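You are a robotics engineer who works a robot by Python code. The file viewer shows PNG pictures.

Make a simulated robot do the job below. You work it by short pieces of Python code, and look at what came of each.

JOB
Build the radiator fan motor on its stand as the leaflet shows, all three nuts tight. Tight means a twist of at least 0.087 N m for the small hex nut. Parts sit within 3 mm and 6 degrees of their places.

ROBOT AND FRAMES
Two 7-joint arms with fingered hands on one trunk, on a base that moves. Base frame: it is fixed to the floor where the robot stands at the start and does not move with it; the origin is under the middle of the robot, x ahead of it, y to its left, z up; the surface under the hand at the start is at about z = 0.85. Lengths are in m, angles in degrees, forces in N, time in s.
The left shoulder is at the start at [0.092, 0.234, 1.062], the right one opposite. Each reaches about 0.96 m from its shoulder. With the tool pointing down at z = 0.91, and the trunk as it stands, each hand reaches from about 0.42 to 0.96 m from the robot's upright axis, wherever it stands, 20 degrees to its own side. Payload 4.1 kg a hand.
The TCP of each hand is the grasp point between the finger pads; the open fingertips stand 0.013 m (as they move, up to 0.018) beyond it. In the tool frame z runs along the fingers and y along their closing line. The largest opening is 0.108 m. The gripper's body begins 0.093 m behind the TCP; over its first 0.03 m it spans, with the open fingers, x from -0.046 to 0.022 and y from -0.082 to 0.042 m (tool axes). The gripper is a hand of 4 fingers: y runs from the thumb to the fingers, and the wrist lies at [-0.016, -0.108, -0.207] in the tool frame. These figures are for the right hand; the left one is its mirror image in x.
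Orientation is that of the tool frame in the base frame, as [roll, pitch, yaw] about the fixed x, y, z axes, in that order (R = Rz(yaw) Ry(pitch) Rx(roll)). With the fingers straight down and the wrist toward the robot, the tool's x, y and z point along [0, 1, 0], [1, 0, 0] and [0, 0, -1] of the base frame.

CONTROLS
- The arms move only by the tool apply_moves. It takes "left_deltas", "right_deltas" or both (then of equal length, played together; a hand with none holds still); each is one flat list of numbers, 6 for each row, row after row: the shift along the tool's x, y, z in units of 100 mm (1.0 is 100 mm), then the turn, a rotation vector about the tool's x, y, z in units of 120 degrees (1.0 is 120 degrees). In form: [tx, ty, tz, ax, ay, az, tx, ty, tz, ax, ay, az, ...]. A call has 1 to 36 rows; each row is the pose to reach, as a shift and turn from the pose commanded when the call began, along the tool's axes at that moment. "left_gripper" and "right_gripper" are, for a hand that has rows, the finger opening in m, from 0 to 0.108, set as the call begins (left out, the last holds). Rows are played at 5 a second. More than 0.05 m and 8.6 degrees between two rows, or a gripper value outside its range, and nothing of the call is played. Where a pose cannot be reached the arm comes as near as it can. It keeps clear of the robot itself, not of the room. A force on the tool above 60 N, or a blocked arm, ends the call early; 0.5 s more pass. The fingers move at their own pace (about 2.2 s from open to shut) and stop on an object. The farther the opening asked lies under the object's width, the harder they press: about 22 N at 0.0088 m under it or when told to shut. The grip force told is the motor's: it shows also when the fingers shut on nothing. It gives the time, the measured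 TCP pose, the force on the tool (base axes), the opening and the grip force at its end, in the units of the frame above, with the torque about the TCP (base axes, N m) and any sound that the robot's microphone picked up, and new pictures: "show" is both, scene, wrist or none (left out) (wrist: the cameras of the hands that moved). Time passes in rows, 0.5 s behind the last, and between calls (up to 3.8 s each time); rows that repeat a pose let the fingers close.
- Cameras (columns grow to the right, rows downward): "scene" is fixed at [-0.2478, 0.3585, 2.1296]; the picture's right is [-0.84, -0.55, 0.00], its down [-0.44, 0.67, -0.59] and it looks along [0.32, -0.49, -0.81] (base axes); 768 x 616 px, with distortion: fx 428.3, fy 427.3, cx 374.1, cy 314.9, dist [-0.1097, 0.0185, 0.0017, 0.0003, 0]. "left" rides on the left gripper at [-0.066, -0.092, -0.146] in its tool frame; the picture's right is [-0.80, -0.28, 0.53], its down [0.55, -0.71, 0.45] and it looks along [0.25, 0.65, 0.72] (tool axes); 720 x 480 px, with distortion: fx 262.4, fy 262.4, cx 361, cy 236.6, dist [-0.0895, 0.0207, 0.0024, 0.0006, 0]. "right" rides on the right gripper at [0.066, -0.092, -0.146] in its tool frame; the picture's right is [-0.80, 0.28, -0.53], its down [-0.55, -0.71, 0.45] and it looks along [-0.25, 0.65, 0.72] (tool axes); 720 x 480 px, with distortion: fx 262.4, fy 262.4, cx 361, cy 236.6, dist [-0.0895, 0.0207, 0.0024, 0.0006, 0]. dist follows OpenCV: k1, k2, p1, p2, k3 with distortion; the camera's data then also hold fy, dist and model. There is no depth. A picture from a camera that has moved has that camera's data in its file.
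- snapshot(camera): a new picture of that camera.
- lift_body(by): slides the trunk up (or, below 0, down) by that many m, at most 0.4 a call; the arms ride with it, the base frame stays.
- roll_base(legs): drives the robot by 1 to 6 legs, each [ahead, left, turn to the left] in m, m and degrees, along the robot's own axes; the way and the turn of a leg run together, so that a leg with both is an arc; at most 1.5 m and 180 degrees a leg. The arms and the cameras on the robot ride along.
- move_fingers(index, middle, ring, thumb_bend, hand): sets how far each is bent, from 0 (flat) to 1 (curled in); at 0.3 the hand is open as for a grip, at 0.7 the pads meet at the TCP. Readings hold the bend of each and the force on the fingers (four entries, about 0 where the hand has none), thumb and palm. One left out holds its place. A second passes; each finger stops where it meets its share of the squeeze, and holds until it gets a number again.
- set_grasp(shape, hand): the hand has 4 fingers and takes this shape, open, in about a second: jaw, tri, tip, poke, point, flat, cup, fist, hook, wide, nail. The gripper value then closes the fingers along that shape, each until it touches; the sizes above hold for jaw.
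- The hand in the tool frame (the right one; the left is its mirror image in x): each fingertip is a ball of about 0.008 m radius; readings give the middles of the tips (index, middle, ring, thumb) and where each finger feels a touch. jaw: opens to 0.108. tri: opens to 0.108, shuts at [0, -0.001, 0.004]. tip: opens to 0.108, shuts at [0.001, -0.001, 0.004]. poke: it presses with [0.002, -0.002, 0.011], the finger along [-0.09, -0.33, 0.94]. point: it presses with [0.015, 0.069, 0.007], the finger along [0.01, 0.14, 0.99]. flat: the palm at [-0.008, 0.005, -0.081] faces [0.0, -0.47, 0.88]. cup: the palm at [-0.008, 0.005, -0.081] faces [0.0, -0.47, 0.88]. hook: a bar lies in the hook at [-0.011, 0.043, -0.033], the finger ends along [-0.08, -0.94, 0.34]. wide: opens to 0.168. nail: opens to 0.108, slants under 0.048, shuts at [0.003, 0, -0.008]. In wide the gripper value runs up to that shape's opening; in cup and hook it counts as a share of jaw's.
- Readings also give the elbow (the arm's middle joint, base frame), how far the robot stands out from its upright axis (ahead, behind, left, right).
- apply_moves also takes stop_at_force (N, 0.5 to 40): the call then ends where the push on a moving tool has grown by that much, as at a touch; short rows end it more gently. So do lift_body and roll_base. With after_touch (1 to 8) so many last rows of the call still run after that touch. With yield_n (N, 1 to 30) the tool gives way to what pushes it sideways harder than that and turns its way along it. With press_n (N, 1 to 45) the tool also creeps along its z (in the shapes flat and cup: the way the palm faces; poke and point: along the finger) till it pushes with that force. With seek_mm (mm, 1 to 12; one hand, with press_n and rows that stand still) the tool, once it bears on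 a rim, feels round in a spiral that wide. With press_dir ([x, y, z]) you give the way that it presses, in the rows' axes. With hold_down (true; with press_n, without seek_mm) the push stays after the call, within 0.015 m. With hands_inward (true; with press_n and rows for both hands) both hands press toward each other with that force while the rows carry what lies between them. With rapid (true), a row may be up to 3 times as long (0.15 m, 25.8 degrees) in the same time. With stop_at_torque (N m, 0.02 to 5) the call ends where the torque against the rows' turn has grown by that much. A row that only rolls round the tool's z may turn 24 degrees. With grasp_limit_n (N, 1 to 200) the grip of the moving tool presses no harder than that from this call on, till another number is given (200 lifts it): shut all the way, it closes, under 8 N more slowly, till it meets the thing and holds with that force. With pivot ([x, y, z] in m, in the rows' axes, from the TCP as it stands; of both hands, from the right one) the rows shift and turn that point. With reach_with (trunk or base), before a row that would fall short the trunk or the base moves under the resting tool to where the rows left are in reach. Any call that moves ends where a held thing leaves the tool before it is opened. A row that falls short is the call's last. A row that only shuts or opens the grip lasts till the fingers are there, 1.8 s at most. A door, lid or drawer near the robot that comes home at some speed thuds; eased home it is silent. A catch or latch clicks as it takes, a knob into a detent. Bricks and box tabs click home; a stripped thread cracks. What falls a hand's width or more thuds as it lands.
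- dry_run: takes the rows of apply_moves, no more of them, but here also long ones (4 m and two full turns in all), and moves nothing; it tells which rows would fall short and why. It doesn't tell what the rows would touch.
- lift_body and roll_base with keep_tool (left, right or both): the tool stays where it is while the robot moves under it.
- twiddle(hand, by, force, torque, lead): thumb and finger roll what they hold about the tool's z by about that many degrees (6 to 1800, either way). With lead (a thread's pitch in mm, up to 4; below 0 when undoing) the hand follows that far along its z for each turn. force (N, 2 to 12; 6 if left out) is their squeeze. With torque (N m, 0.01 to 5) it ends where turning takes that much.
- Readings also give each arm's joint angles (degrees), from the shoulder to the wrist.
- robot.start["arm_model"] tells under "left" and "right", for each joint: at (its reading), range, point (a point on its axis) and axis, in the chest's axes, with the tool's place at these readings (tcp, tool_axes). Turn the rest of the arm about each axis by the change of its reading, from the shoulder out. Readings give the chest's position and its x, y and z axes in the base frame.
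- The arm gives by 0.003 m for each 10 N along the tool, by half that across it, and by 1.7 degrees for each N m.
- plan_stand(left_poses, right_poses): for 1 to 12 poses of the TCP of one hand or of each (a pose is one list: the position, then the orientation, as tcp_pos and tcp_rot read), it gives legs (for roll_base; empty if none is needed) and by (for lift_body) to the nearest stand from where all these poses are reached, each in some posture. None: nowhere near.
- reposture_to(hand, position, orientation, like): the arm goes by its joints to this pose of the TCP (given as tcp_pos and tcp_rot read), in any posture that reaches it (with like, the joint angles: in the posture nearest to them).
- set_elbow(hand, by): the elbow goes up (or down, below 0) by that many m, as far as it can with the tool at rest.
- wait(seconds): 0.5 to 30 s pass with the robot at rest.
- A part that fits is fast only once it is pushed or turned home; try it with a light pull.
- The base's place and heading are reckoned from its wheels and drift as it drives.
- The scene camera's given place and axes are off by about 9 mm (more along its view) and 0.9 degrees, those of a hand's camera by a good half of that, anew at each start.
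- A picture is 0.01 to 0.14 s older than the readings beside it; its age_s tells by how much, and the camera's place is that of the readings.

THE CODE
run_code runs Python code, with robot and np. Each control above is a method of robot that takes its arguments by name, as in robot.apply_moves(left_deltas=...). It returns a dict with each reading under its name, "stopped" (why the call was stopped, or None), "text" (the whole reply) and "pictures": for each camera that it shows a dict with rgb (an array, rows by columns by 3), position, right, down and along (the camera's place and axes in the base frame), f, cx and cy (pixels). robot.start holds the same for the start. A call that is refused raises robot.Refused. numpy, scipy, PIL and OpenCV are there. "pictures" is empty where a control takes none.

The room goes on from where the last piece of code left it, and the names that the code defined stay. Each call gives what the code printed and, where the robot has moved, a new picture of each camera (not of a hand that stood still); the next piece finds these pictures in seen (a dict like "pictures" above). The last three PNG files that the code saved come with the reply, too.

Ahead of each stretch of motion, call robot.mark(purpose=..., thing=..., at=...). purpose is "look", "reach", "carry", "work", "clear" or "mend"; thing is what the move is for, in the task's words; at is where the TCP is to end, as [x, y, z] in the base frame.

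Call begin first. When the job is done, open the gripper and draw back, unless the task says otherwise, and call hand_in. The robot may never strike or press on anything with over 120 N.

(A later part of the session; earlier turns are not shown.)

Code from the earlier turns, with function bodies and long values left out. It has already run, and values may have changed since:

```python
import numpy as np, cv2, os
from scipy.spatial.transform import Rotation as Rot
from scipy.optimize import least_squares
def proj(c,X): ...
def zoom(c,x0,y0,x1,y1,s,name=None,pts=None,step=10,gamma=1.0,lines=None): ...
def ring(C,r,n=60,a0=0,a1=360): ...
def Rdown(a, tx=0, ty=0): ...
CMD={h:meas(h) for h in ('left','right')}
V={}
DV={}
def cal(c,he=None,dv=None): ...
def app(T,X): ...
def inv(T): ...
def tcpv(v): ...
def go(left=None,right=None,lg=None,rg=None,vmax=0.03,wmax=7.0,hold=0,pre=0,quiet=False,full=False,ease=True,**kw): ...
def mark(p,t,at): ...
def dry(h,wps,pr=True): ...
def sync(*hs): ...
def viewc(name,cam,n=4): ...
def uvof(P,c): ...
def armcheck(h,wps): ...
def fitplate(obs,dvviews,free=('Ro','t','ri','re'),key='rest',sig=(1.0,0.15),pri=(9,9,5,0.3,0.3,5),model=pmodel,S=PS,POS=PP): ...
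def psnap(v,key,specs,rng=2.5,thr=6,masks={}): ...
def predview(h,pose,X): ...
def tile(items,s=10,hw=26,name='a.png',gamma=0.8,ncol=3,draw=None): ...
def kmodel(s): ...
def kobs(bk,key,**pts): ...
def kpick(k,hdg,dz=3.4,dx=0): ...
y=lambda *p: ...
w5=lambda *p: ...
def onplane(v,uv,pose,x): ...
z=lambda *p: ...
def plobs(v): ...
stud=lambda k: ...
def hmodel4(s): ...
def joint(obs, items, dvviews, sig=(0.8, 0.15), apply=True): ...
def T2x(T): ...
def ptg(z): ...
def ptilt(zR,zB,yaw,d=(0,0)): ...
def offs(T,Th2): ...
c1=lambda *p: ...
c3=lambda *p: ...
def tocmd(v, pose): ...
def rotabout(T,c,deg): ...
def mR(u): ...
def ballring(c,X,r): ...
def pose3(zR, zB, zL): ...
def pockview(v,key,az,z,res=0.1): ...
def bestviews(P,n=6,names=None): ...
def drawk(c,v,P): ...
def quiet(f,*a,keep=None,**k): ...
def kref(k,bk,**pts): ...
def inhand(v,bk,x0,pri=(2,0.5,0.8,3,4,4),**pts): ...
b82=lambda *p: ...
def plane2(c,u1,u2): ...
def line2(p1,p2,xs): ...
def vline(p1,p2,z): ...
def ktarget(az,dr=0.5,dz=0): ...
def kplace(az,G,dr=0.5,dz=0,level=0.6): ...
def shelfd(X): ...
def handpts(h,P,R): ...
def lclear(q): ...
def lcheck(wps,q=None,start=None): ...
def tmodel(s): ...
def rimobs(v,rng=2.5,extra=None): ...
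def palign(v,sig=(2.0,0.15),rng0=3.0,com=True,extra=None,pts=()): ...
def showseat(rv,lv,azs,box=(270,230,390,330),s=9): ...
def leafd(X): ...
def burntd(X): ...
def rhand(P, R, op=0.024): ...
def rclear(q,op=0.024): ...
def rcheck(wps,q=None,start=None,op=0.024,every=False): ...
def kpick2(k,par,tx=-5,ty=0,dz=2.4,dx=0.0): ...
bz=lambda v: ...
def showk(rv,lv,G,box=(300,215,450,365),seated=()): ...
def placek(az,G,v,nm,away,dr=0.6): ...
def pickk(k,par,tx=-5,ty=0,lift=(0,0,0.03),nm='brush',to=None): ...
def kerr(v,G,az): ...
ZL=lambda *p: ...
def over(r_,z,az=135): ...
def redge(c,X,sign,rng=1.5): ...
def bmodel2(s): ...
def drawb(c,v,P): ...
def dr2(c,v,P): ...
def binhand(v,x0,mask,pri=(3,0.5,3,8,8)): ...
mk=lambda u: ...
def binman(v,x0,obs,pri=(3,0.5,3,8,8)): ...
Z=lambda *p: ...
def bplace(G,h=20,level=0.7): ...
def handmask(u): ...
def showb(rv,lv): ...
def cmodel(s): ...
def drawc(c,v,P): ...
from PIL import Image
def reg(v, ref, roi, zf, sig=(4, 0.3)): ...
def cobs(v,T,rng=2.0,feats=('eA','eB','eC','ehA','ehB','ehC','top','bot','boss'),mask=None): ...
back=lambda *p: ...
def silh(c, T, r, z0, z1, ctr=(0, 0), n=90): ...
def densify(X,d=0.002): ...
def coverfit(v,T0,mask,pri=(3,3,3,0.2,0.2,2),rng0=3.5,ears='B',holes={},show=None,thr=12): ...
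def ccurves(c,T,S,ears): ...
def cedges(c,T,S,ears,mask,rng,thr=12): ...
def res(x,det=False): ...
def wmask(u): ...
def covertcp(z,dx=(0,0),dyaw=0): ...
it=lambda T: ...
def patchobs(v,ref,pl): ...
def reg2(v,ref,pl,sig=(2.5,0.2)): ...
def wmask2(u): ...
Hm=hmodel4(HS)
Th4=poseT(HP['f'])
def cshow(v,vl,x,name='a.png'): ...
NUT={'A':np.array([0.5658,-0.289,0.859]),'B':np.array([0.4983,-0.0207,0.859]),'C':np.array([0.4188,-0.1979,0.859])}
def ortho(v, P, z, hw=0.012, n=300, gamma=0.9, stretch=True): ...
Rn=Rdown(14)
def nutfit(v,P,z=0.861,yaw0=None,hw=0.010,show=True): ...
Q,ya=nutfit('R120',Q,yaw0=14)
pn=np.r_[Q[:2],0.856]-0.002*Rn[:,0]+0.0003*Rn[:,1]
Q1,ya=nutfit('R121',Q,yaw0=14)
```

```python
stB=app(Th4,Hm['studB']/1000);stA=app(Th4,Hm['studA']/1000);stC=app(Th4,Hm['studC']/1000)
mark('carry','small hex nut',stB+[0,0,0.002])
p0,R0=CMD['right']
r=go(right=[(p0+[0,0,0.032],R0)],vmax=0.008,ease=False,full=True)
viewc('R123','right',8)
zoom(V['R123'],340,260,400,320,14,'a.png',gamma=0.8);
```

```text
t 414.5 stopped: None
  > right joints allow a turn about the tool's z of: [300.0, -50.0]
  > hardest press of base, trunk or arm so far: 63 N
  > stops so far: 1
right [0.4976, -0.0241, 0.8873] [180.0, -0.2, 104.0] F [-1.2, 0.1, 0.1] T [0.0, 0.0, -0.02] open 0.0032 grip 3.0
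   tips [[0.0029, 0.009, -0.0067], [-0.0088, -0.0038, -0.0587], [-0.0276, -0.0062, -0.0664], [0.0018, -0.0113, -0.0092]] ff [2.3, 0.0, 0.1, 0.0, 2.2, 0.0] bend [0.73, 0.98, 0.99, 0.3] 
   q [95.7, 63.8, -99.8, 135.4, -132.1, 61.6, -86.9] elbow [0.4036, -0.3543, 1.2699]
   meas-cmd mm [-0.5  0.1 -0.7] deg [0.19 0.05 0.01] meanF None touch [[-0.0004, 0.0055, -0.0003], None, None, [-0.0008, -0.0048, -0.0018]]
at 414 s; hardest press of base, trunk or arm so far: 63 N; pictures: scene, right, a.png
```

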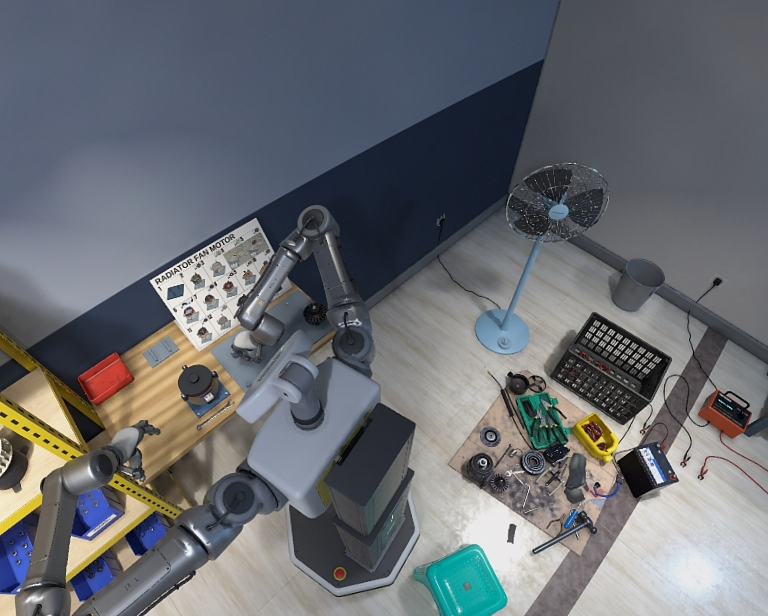

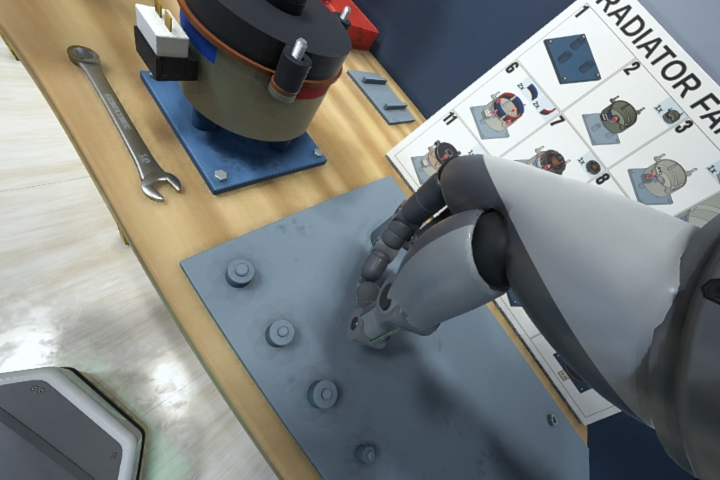

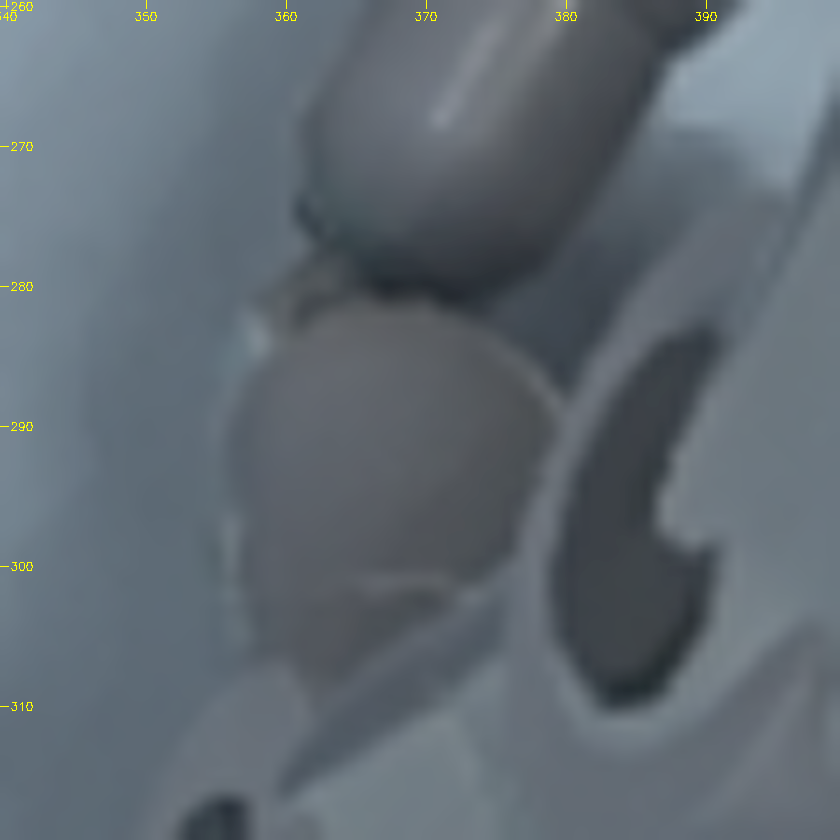

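```python
def nutlines(ctr,R=None,yaw=0):
    # ctr: middle of the top face; R: axes with z pointing from top to bottom; flats' normal along y at yaw 0
    R=np.eye(3) if R is None else R;a=np.radians(np.arange(7)*60+yaw);H=np.c_[np.cos(a),np.sin(a),0*a]*0.005/np.cos(np.pi/6);b=np.linspace(0,2*np.pi,25);C=np.c_[np.cos(b),np.sin(b),0*b]*0.0031
    return [ctr+X@R.T for X in (H,H+[0,0,0.005],C)]
def shownut(v,ctr,R=None,yaw=0,box=(348,268,384,298),s=16,gamma=0.9,on=True):
    c=cal(v);T=tcpv(v);im=dict(V[v]);x0,y0,x1,y1=box;sub=V[v]['rgb'][y0:y1,x0:x1].astype(float);lo,hi=np.percentile(sub,[0.5,99.8]);im['rgb']=(np.clip((V[v]['rgb']-lo)/(hi-lo),0,1)*255).astype(np.uint8)
    return zoom(im,*box,s,lines=[proj(c,app(T,X)) for X in nutlines(np.array(ctr)/1000,R,yaw)] if on else None,gamma=gamma,step=5)
cand=[('R121',(2.5,-0.2,-5)),('R122',(2.7,-1.2,-5)),('R123',(2.7,-0.6,-1.7))]
Image.fromarray(np.vstack([np.hstack([shownut(v,c_,yaw=1.5,on=o) for v,c_ in cand]) for o in (False,True)])).save('a.png')
```

```text
at 414 s; hardest press of base, trunk or arm so far: 63 N; pictures: a.png
```

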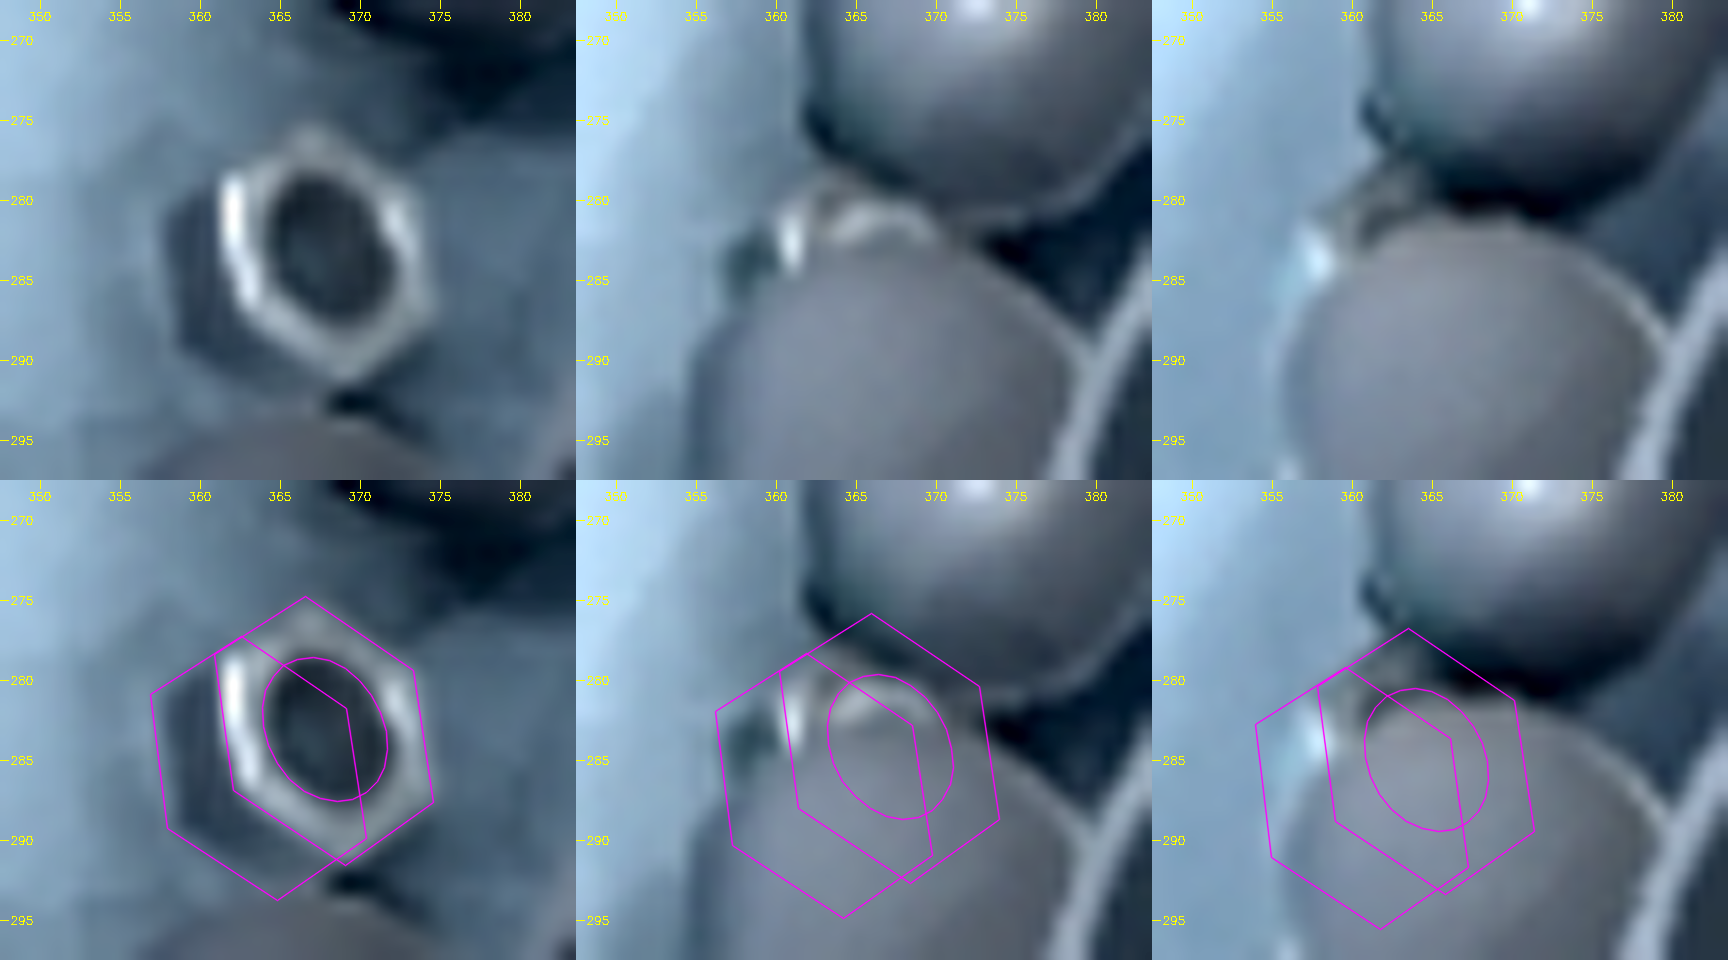

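```python
nin=np.array([0.003,-0.0009,0.004])   # middle of the nut's underside in the tool frame
base_off=np.array([0.0013,0.0016,-0.0015])
Rb=Rdown(13);pb=stB+[0,0,0.008]-Rb@nin-base_off
p0,R0=CMD['right']
wps=[(p0+[0.001,0.005,0.05],R0),((0.507,0.03,0.992),R0),((0.532,0.16,0.998),Rb),(pb+[-0.001,-0.006,0.012],Rb),(pb,Rb)]
dry('right',wps)
r=go(right=wps,vmax=0.02,hold=2,full=True)
viewc('R124','right',8);viewc('L124','left',8);DV['L124']=DV['L114'].copy();DV['R124']=np.r_[base_off*1000,0,0,0]
u=proj(cal('L124'),stB);a=zoom(V['L124'],u[0]-30,u[1]-35,u[0]+30,u[1]+25,14,gamma=0.8)
b=zoom(V['R124'],330,255,390,315,14,gamma=0.8,pts=[proj(cal('R124'),stB)]);Image.fromarray(np.hstack([a,b])).save('a.png')
```

```text
every row is in reach
t 418.8 stopped: None
  > right joints allow a turn about the tool's z of: [360.0, -50.0]
  > hardest press of base, trunk or arm so far: 63 N
  > stops so far: 1
right [0.5442, 0.2043, 0.9808] [179.9, -0.1, 103.0] F [0.1, -0.3, -0.5] T [-0.02, 0.01, -0.01] open 0.0033 grip 3.1
   tips [[0.0029, 0.009, -0.0067], [-0.0088, -0.0038, -0.0587], [-0.0276, -0.0062, -0.0664], [0.0018, -0.0113, -0.0092]] ff [2.1, 0.0, 0.0, 0.0, 2.1, 0.0] bend [0.73, 0.98, 0.99, 0.3] 
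   q [111.2, 32.4, -91.2, 107.9, -109.7, 68.3, -86.3] elbow [0.4678, -0.1393, 1.3275]
   meas-cmd mm [0.9 0.6 0.9] deg [ 0.12 -0.07 -0.  ] meanF [0.31, -0.01, -0.12] touch [[0.0001, 0.0056, 0.0007], None, None, [-0.0013, -0.0045, -0.001]]
at 419 s; hardest press of base, trunk or arm so far: 63 N; pictures: scene, right, a.png
```

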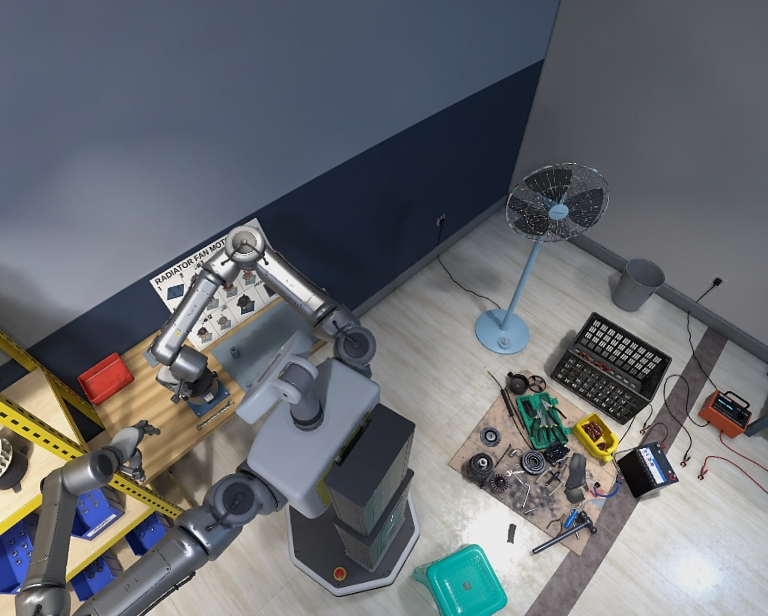

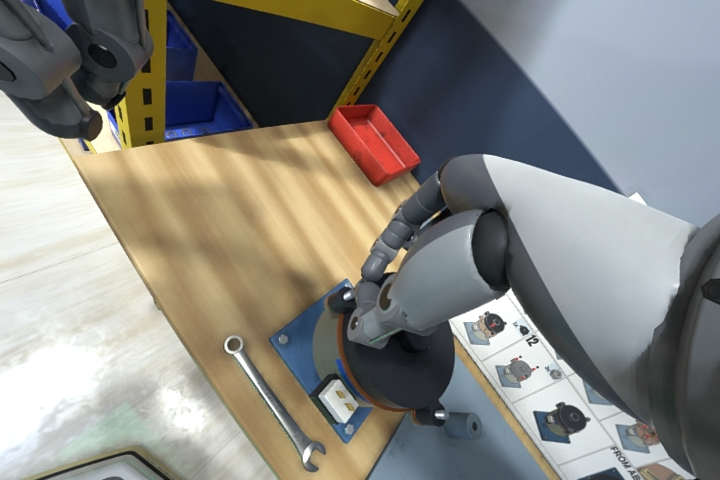

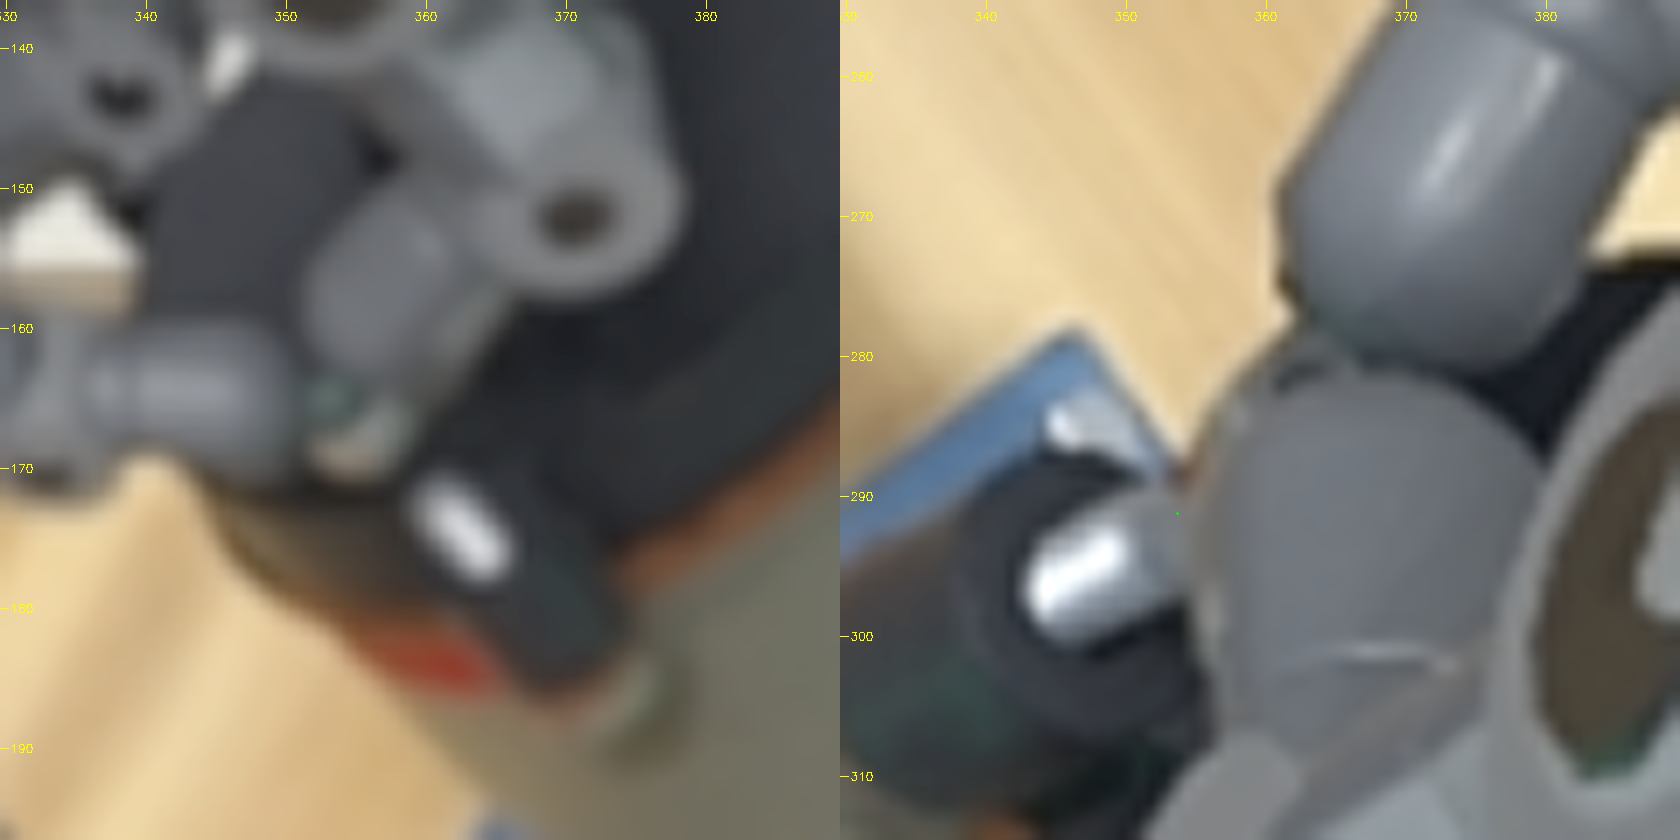

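```python
PLe=[((243,350),(14,20),0.934),((226,301),(8,8),0.860),((268,405),(7,7),0.860),((180,294),(10,10),0.854),((222,420),(16,16),0.854),((408,442),(12,17),0.895)]
reg2('R124','R109',PLe,sig=(2.5,0.2))
def studlines(c,S):
    return [proj(c,ring(S-[0,0,0.001],0.003,20)),proj(c,ring(S,0.002,20)),proj(c,ring(S-[0,0,0.0093],0.003,20)),proj(c,ring(S-[0,0,0.0093],0.0078,30))]
def both(v,vl,S,ctr,R=None,yaw=1.5,name='a.png',hwl=18,hwr=22,g=0.9):
    T=tcpv(v);L3=[app(T,X) for X in nutlines(np.array(ctr)/1000,R,yaw)];P=app(T,np.array(ctr)/1000);rows=[]
    for on in (False,True):
        ims=[]
        for k,hw in ((vl,hwl),(v,hwr)):
            c=cal(k);u=proj(c,(P+S)/2).astype(int);s=int(round(300/hw))
            im=zoom(V[k],u[0]-hw,u[1]-hw,u[0]+hw,u[1]+hw,s,gamma=g,step=5,lines=([proj(c,X) for X in L3]+studlines(c,S)) if on else None);ims.append(cv2.resize(im,(600,600)))
        rows.append(np.hstack(ims))
    Image.fromarray(np.vstack(rows)).save(name)
    print('nut underside - stud top (mm)',np.round((app(T,np.array(ctr)/1000+(np.eye(3) if R is None else R)@[0,0,0.005])-S)*1000,2))
both('R124','L124',stB,(3,-0.9,-1))
c=cal('R124');u=proj(c,stA);zoom(V['R124'],u[0]-25,u[1]-20,u[0]+15,u[1]+20,14,'b.png',lines=studlines(c,stA));
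```

```text
R124 [ 1.19  2.69  0.69 -0.23 -0.06 -0.05] +- [0.36 0.38 0.8  0.16 0.15 0.1 ]
    [0.492 0.163 0.934] res [-0.03 -0.09] q 0.56
    [0.521 0.211 0.86 ] res [0.34 0.54] q 0.44
    [0.497 0.107 0.86 ] res [-0.36 -0.21] q 0.47
    [0.491 0.241 0.854] res [-0.61 -0.05] q 0.51
    [0.463 0.125 0.854] res [ 0.31 -0.25] q 0.81
    [ 0.57  -0.014  0.895] res [0.14 0.15] q 0.35
nut underside - stud top (mm) [-0.1   1.08 10.18]
at 419 s; hardest press of base, trunk or arm so far: 63 N; pictures: a.png, b.png
```

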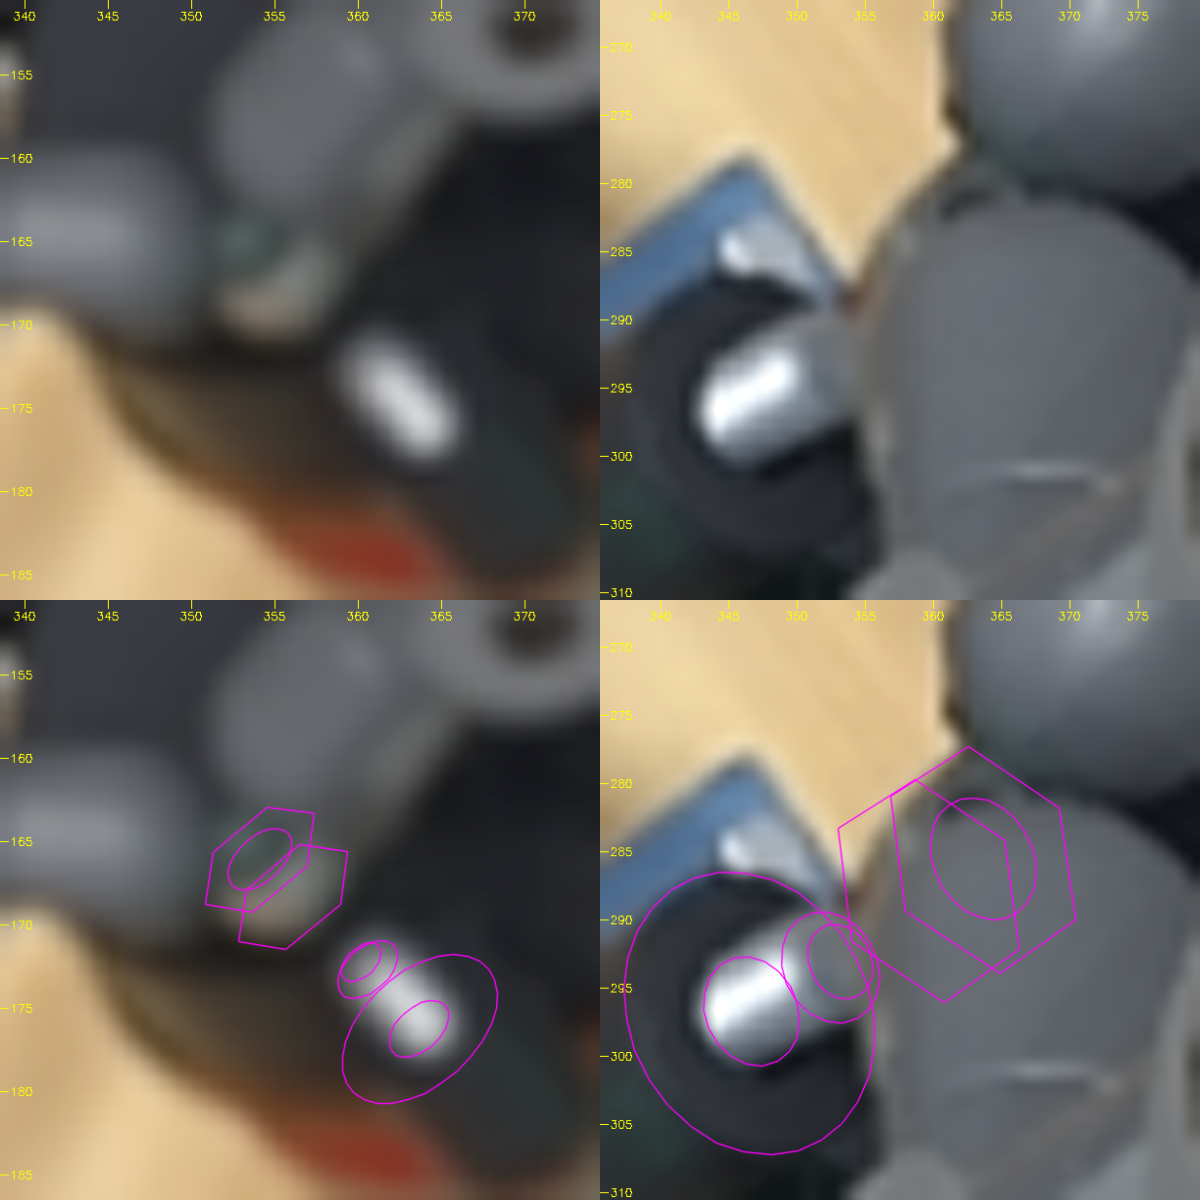

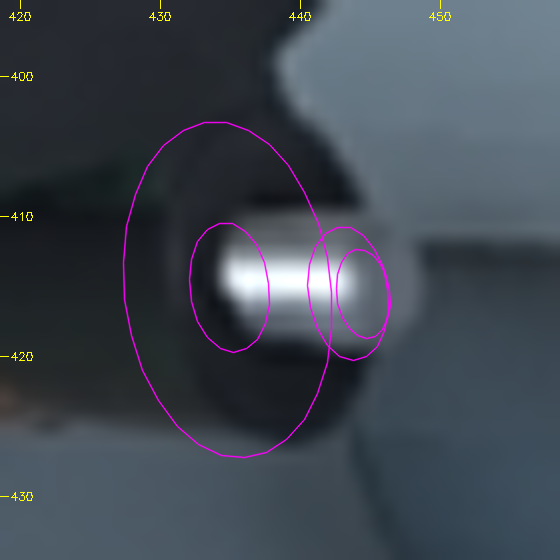

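```python
pl=[((410,157),(9,9),0.934),((361,173),(4,4),0.9655),((336,144),(4,4),0.9655),((391,114),(4,4),0.9655),((398,168),(5,5),0.93),((376,186),(5,4),0.935),((420,232),(8,8),0.854),((448,170),(10,10),0.854),((405,215),(12,8),0.859)]
for v in ('L116','L117','L118','L119','L124'):
    DV[v]=DV['L110'].copy();print(v,[(np.round(o[4],1).tolist(),round(float(o[3]),1)) for o in patchobs(v,'L110',pl)])
Image.fromarray(np.hstack([zoom(V[v],325,105,425,200,9,gamma=0.7) for v in ('L110','L119')])).save('a.png')
```

```text
L116 [([0.0, 0.4], 0.2), ([5.1, 6.0], 0.7), ([5.2, 0.6], 0.4), ([3.4, -0.4], 0.8), ([0.0, -0.1], 0.1), ([-0.3, 0.6], 0.5), ([0.1, -0.2], 0.2), ([0.1, -0.3], 0.4), ([0.1, -0.0], 0.0)]
L117 [([0.2, 0.0], 0.2), ([0.1, -0.9], 0.4), ([-4.0, -1.3], 0.5), ([-4.5, -1.6], 0.8), ([0.3, -0.6], 0.2), ([0.9, 1.5], 1.1), ([-0.1, -0.1], 0.1), ([0.1, -0.3], 0.4), ([-0.0, -0.0], 0.0)]
L118 [([0.3, 0.0], 0.2), ([0.3, -0.6], 0.4), ([-4.9, -3.4], 0.3), ([5.3, -0.3], 0.9), ([0.3, -0.6], 0.2), ([-0.2, 4.1], 1.2), ([0.1, -0.2], 0.3), ([0.1, -0.2], 0.4), ([0.1, -0.0], 0.0)]
L119 [([0.2, -0.3], 0.1), ([0.1, -0.5], 0.4), ([-6.3, -4.2], 0.3), ([-1.0, -1.3], 0.9), ([0.2, -0.4], 0.2), ([0.6, 2.2], 1.2), ([-0.1, -0.0], 0.2), ([0.0, 0.0], 0.1), ([0.0, 0.1], 0.0)]
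L124 [([0.3, 0.3], 0.3), ([0.5, -0.2], 0.4), ([-3.8, 1.1], 0.9), ([-0.0, 0.2], 1.3), ([0.4, -0.5], 0.2), ([0.4, 2.5], 1.2), ([-0.3, -0.2], 0.3), ([0.0, 0.2], 0.2), ([-0.0, 0.1], 0.2)]
at 419 s; hardest press of base, trunk or arm so far: 63 N; pictures: a.png
```

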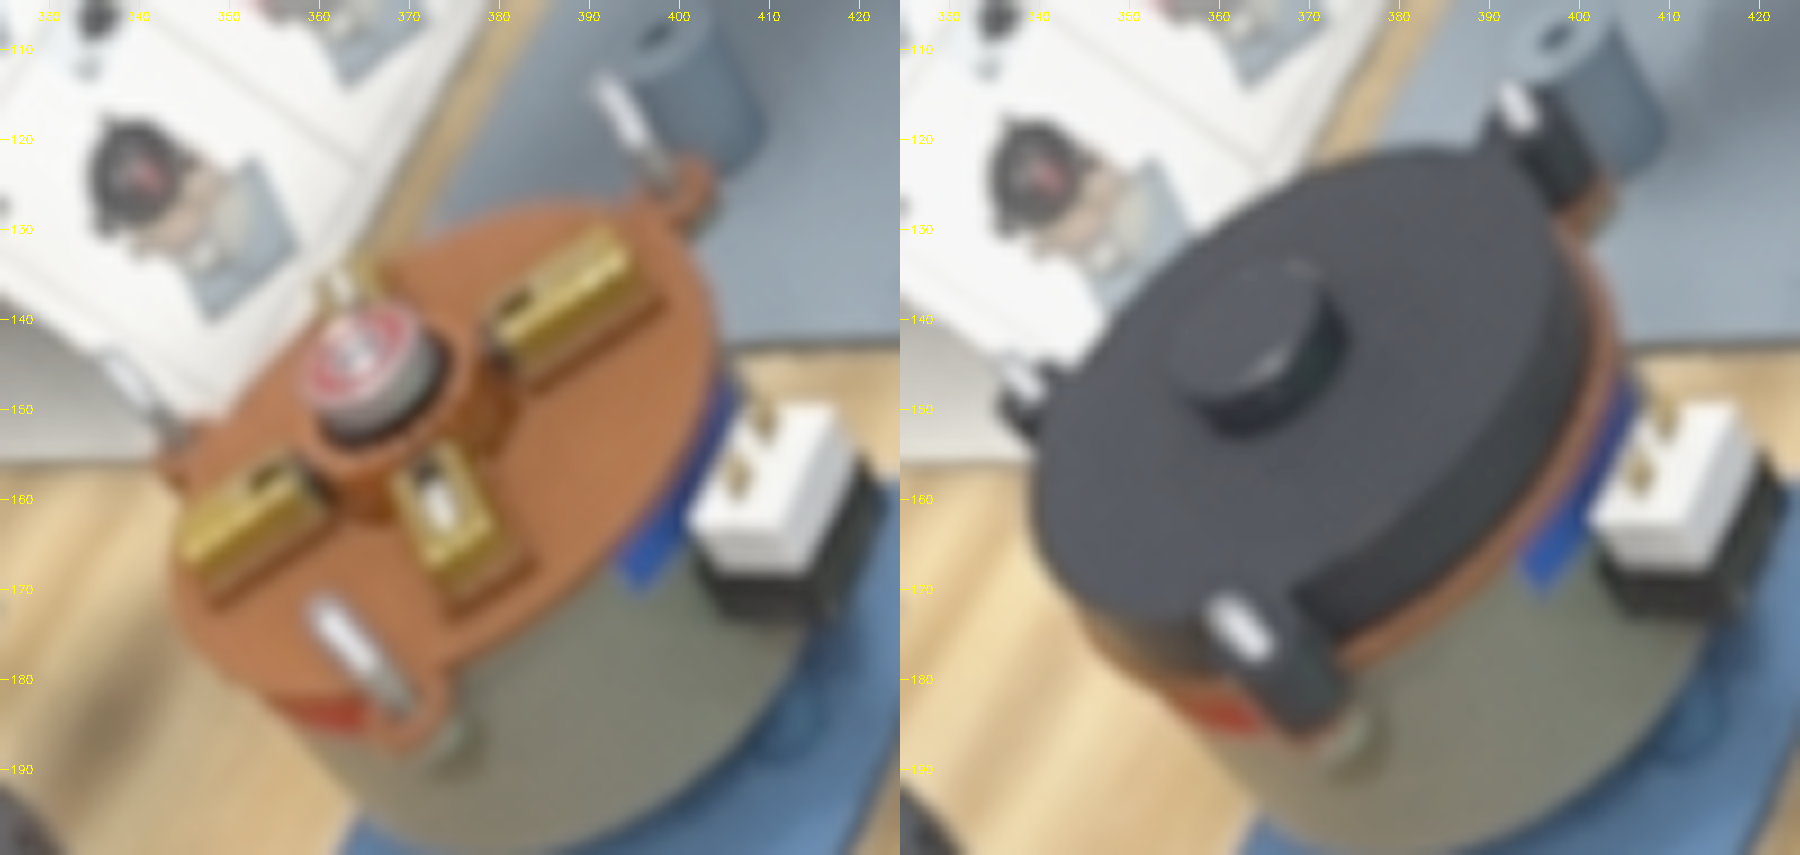

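```python
def reg3(v,pts,ref=None,pl=None,d0=None,sig=(1.5,0.15),ps=0.5):
    d0=np.r_[base_off*1000,0,0,0] if d0 is None else d0;DV.setdefault(v,d0.copy())
    O=patchobs(v,ref,pl) if ref else []
    f=lambda x:np.r_[np.concatenate([(proj(cal(V[v],None,x),X)-np.array(u))/0.25 for X,u in pts]+[L@(proj(cal(V[v],None,x),X)-u)/ps for X,u,L,q,d in O]),(x-d0)/np.array([sig[0]]*3+[sig[1]]*3)]
    s=least_squares(f,DV[v],loss='soft_l1');DV[v]=s.x
    print(v,np.round(s.x,2),'+-',np.round(np.sqrt(np.diag(np.linalg.pinv(s.jac.T@s.jac))),2),'res',[np.round(proj(cal(v),X)-u,1).tolist() for X,u in pts],[np.round(L@(proj(cal(v),X)-u),1).tolist() for X,u,L,q,d in O])
c=cal('R124');mid=np.array([0,0,-0.005])
uA=proj(c,stA+mid)+[2.3,-1.0];uB=proj(c,stB+mid)+[0,-0.2]
reg3('R124',[(stA+mid,uA),(stB+mid,uB)],'R109',PLe)
DV['L124']=DV['L110'].copy();reg2('L124','L110',[pl[i] for i in (0,1,4,6,7,8)],sig=(0.6,0.05))
both('R124','L124',stB,(3,-0.9,-1.5))
c=cal('R124');u=proj(c,stA);zoom(V['R124'],u[0]-25,u[1]-20,u[0]+15,u[1]+20,14,'b.png',lines=studlines(c,stA));
```

```text
R124 [ 1.24  2.27  0.04 -0.09 -0.08 -0.13] +- [0.43 0.37 0.81 0.13 0.15 0.13] res [[-1.6, 0.7], [0.0, -0.3]] [[0.3, -0.2], [0.4, 0.5], [0.1, -0.2], [-0.7, -0.0], [0.7, -0.1], [1.0, -0.0]]
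L124 [-1.56  3.1   0.96 -0.04 -0.21  0.03] +- [0.36 0.42 0.51 0.05 0.05 0.05]
    [0.489 0.165 0.934] res [-0.21 -0.22] q 0.26
    [0.542 0.209 0.966] res [-0.28  0.11] q 0.43
    [0.508 0.179 0.93 ] res [-0.27  0.35] q 0.24
    [0.491 0.246 0.854] res [0.43 0.15] q 0.30
    [0.462 0.131 0.854] res [ 0.08 -0.1 ] q 0.17
    [0.521 0.217 0.859] res [ 0.16 -0.17] q 0.24
nut underside - stud top (mm) [-0.05  0.67 10.03]
at 419 s; hardest press of base, trunk or arm so far: 63 N; pictures: a.png, b.png
```

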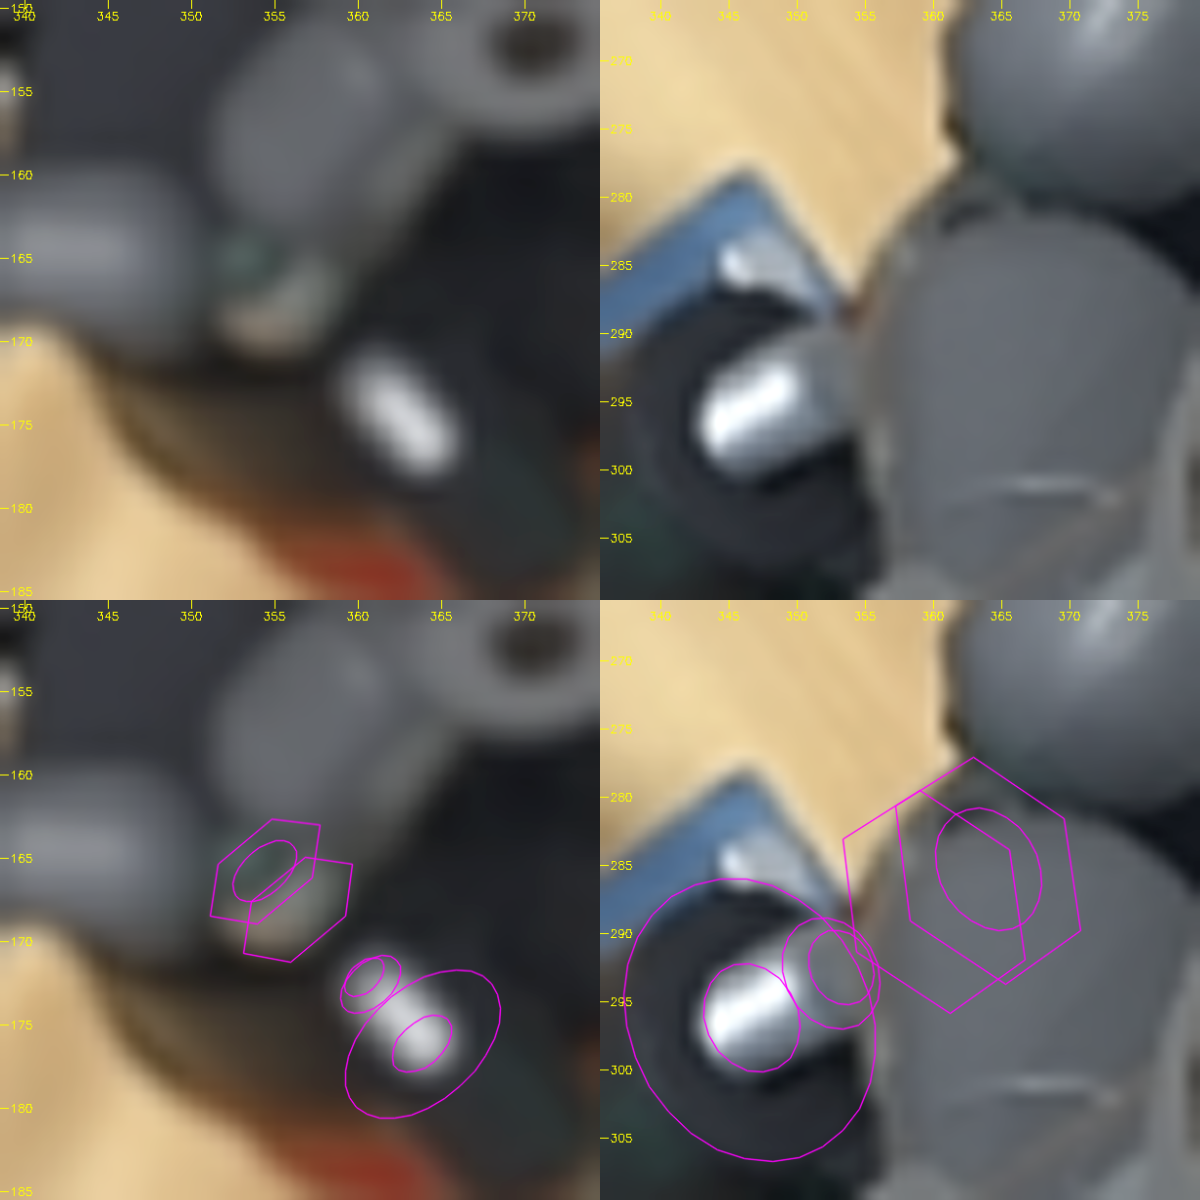

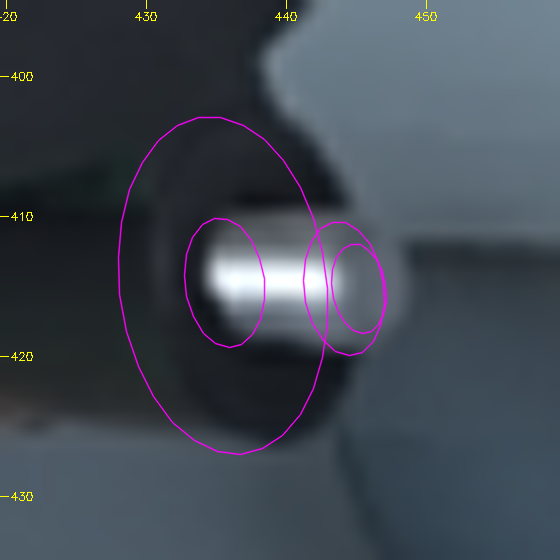

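```python
viewc('R124b','right',24);DV['R124b']=DV['R124'].copy();viewc('L124b','left',24);DV['L124b']=DV['L124'].copy()
def enh(v,box,s,lo,hi,lines=None,g=1.0):
    im=dict(V[v]);im['rgb']=(np.clip((V[v]['rgb'].astype(float)-lo)/(hi-lo),0,1)*255).astype(np.uint8);return zoom(im,*box,s,step=5,lines=lines,gamma=g)
tl=lambda ax,ay:Rot.from_rotvec(np.radians([ax,ay,0])).as_matrix()
def NL(v,ctr,R,yaw=1.5,vr='R124b'): return [proj(cal(v),app(tcpv(vr),X)) for X in nutlines(np.array(ctr)/1000,R,yaw)]
bx=(349,273,373,297)
R_=tl(7,-13);ct=(2.8,-0.6,-1.4)
Image.fromarray(np.vstack([np.hstack([enh('R124b',bx,24,20,150,L),enh('R124b',bx,24,60,255,L),enh('R123',bx,24,50,160,L)]) for L in (None,NL('R124b',ct,R_))])).save('a.png')
bx=(344,156,368,180)
Image.fromarray(np.hstack([enh('L124b',bx,24,20,150,L) for L in (None,NL('L124b',ct,R_),NL('L124b',(3,-0.9,-1.5),np.eye(3)))])).save('b.png');print(R_[:,2])
```

```text
[-0.2244 -0.1208  0.967 ]
at 419 s; hardest press of base, trunk or arm so far: 63 N; pictures: a.png, b.png
```

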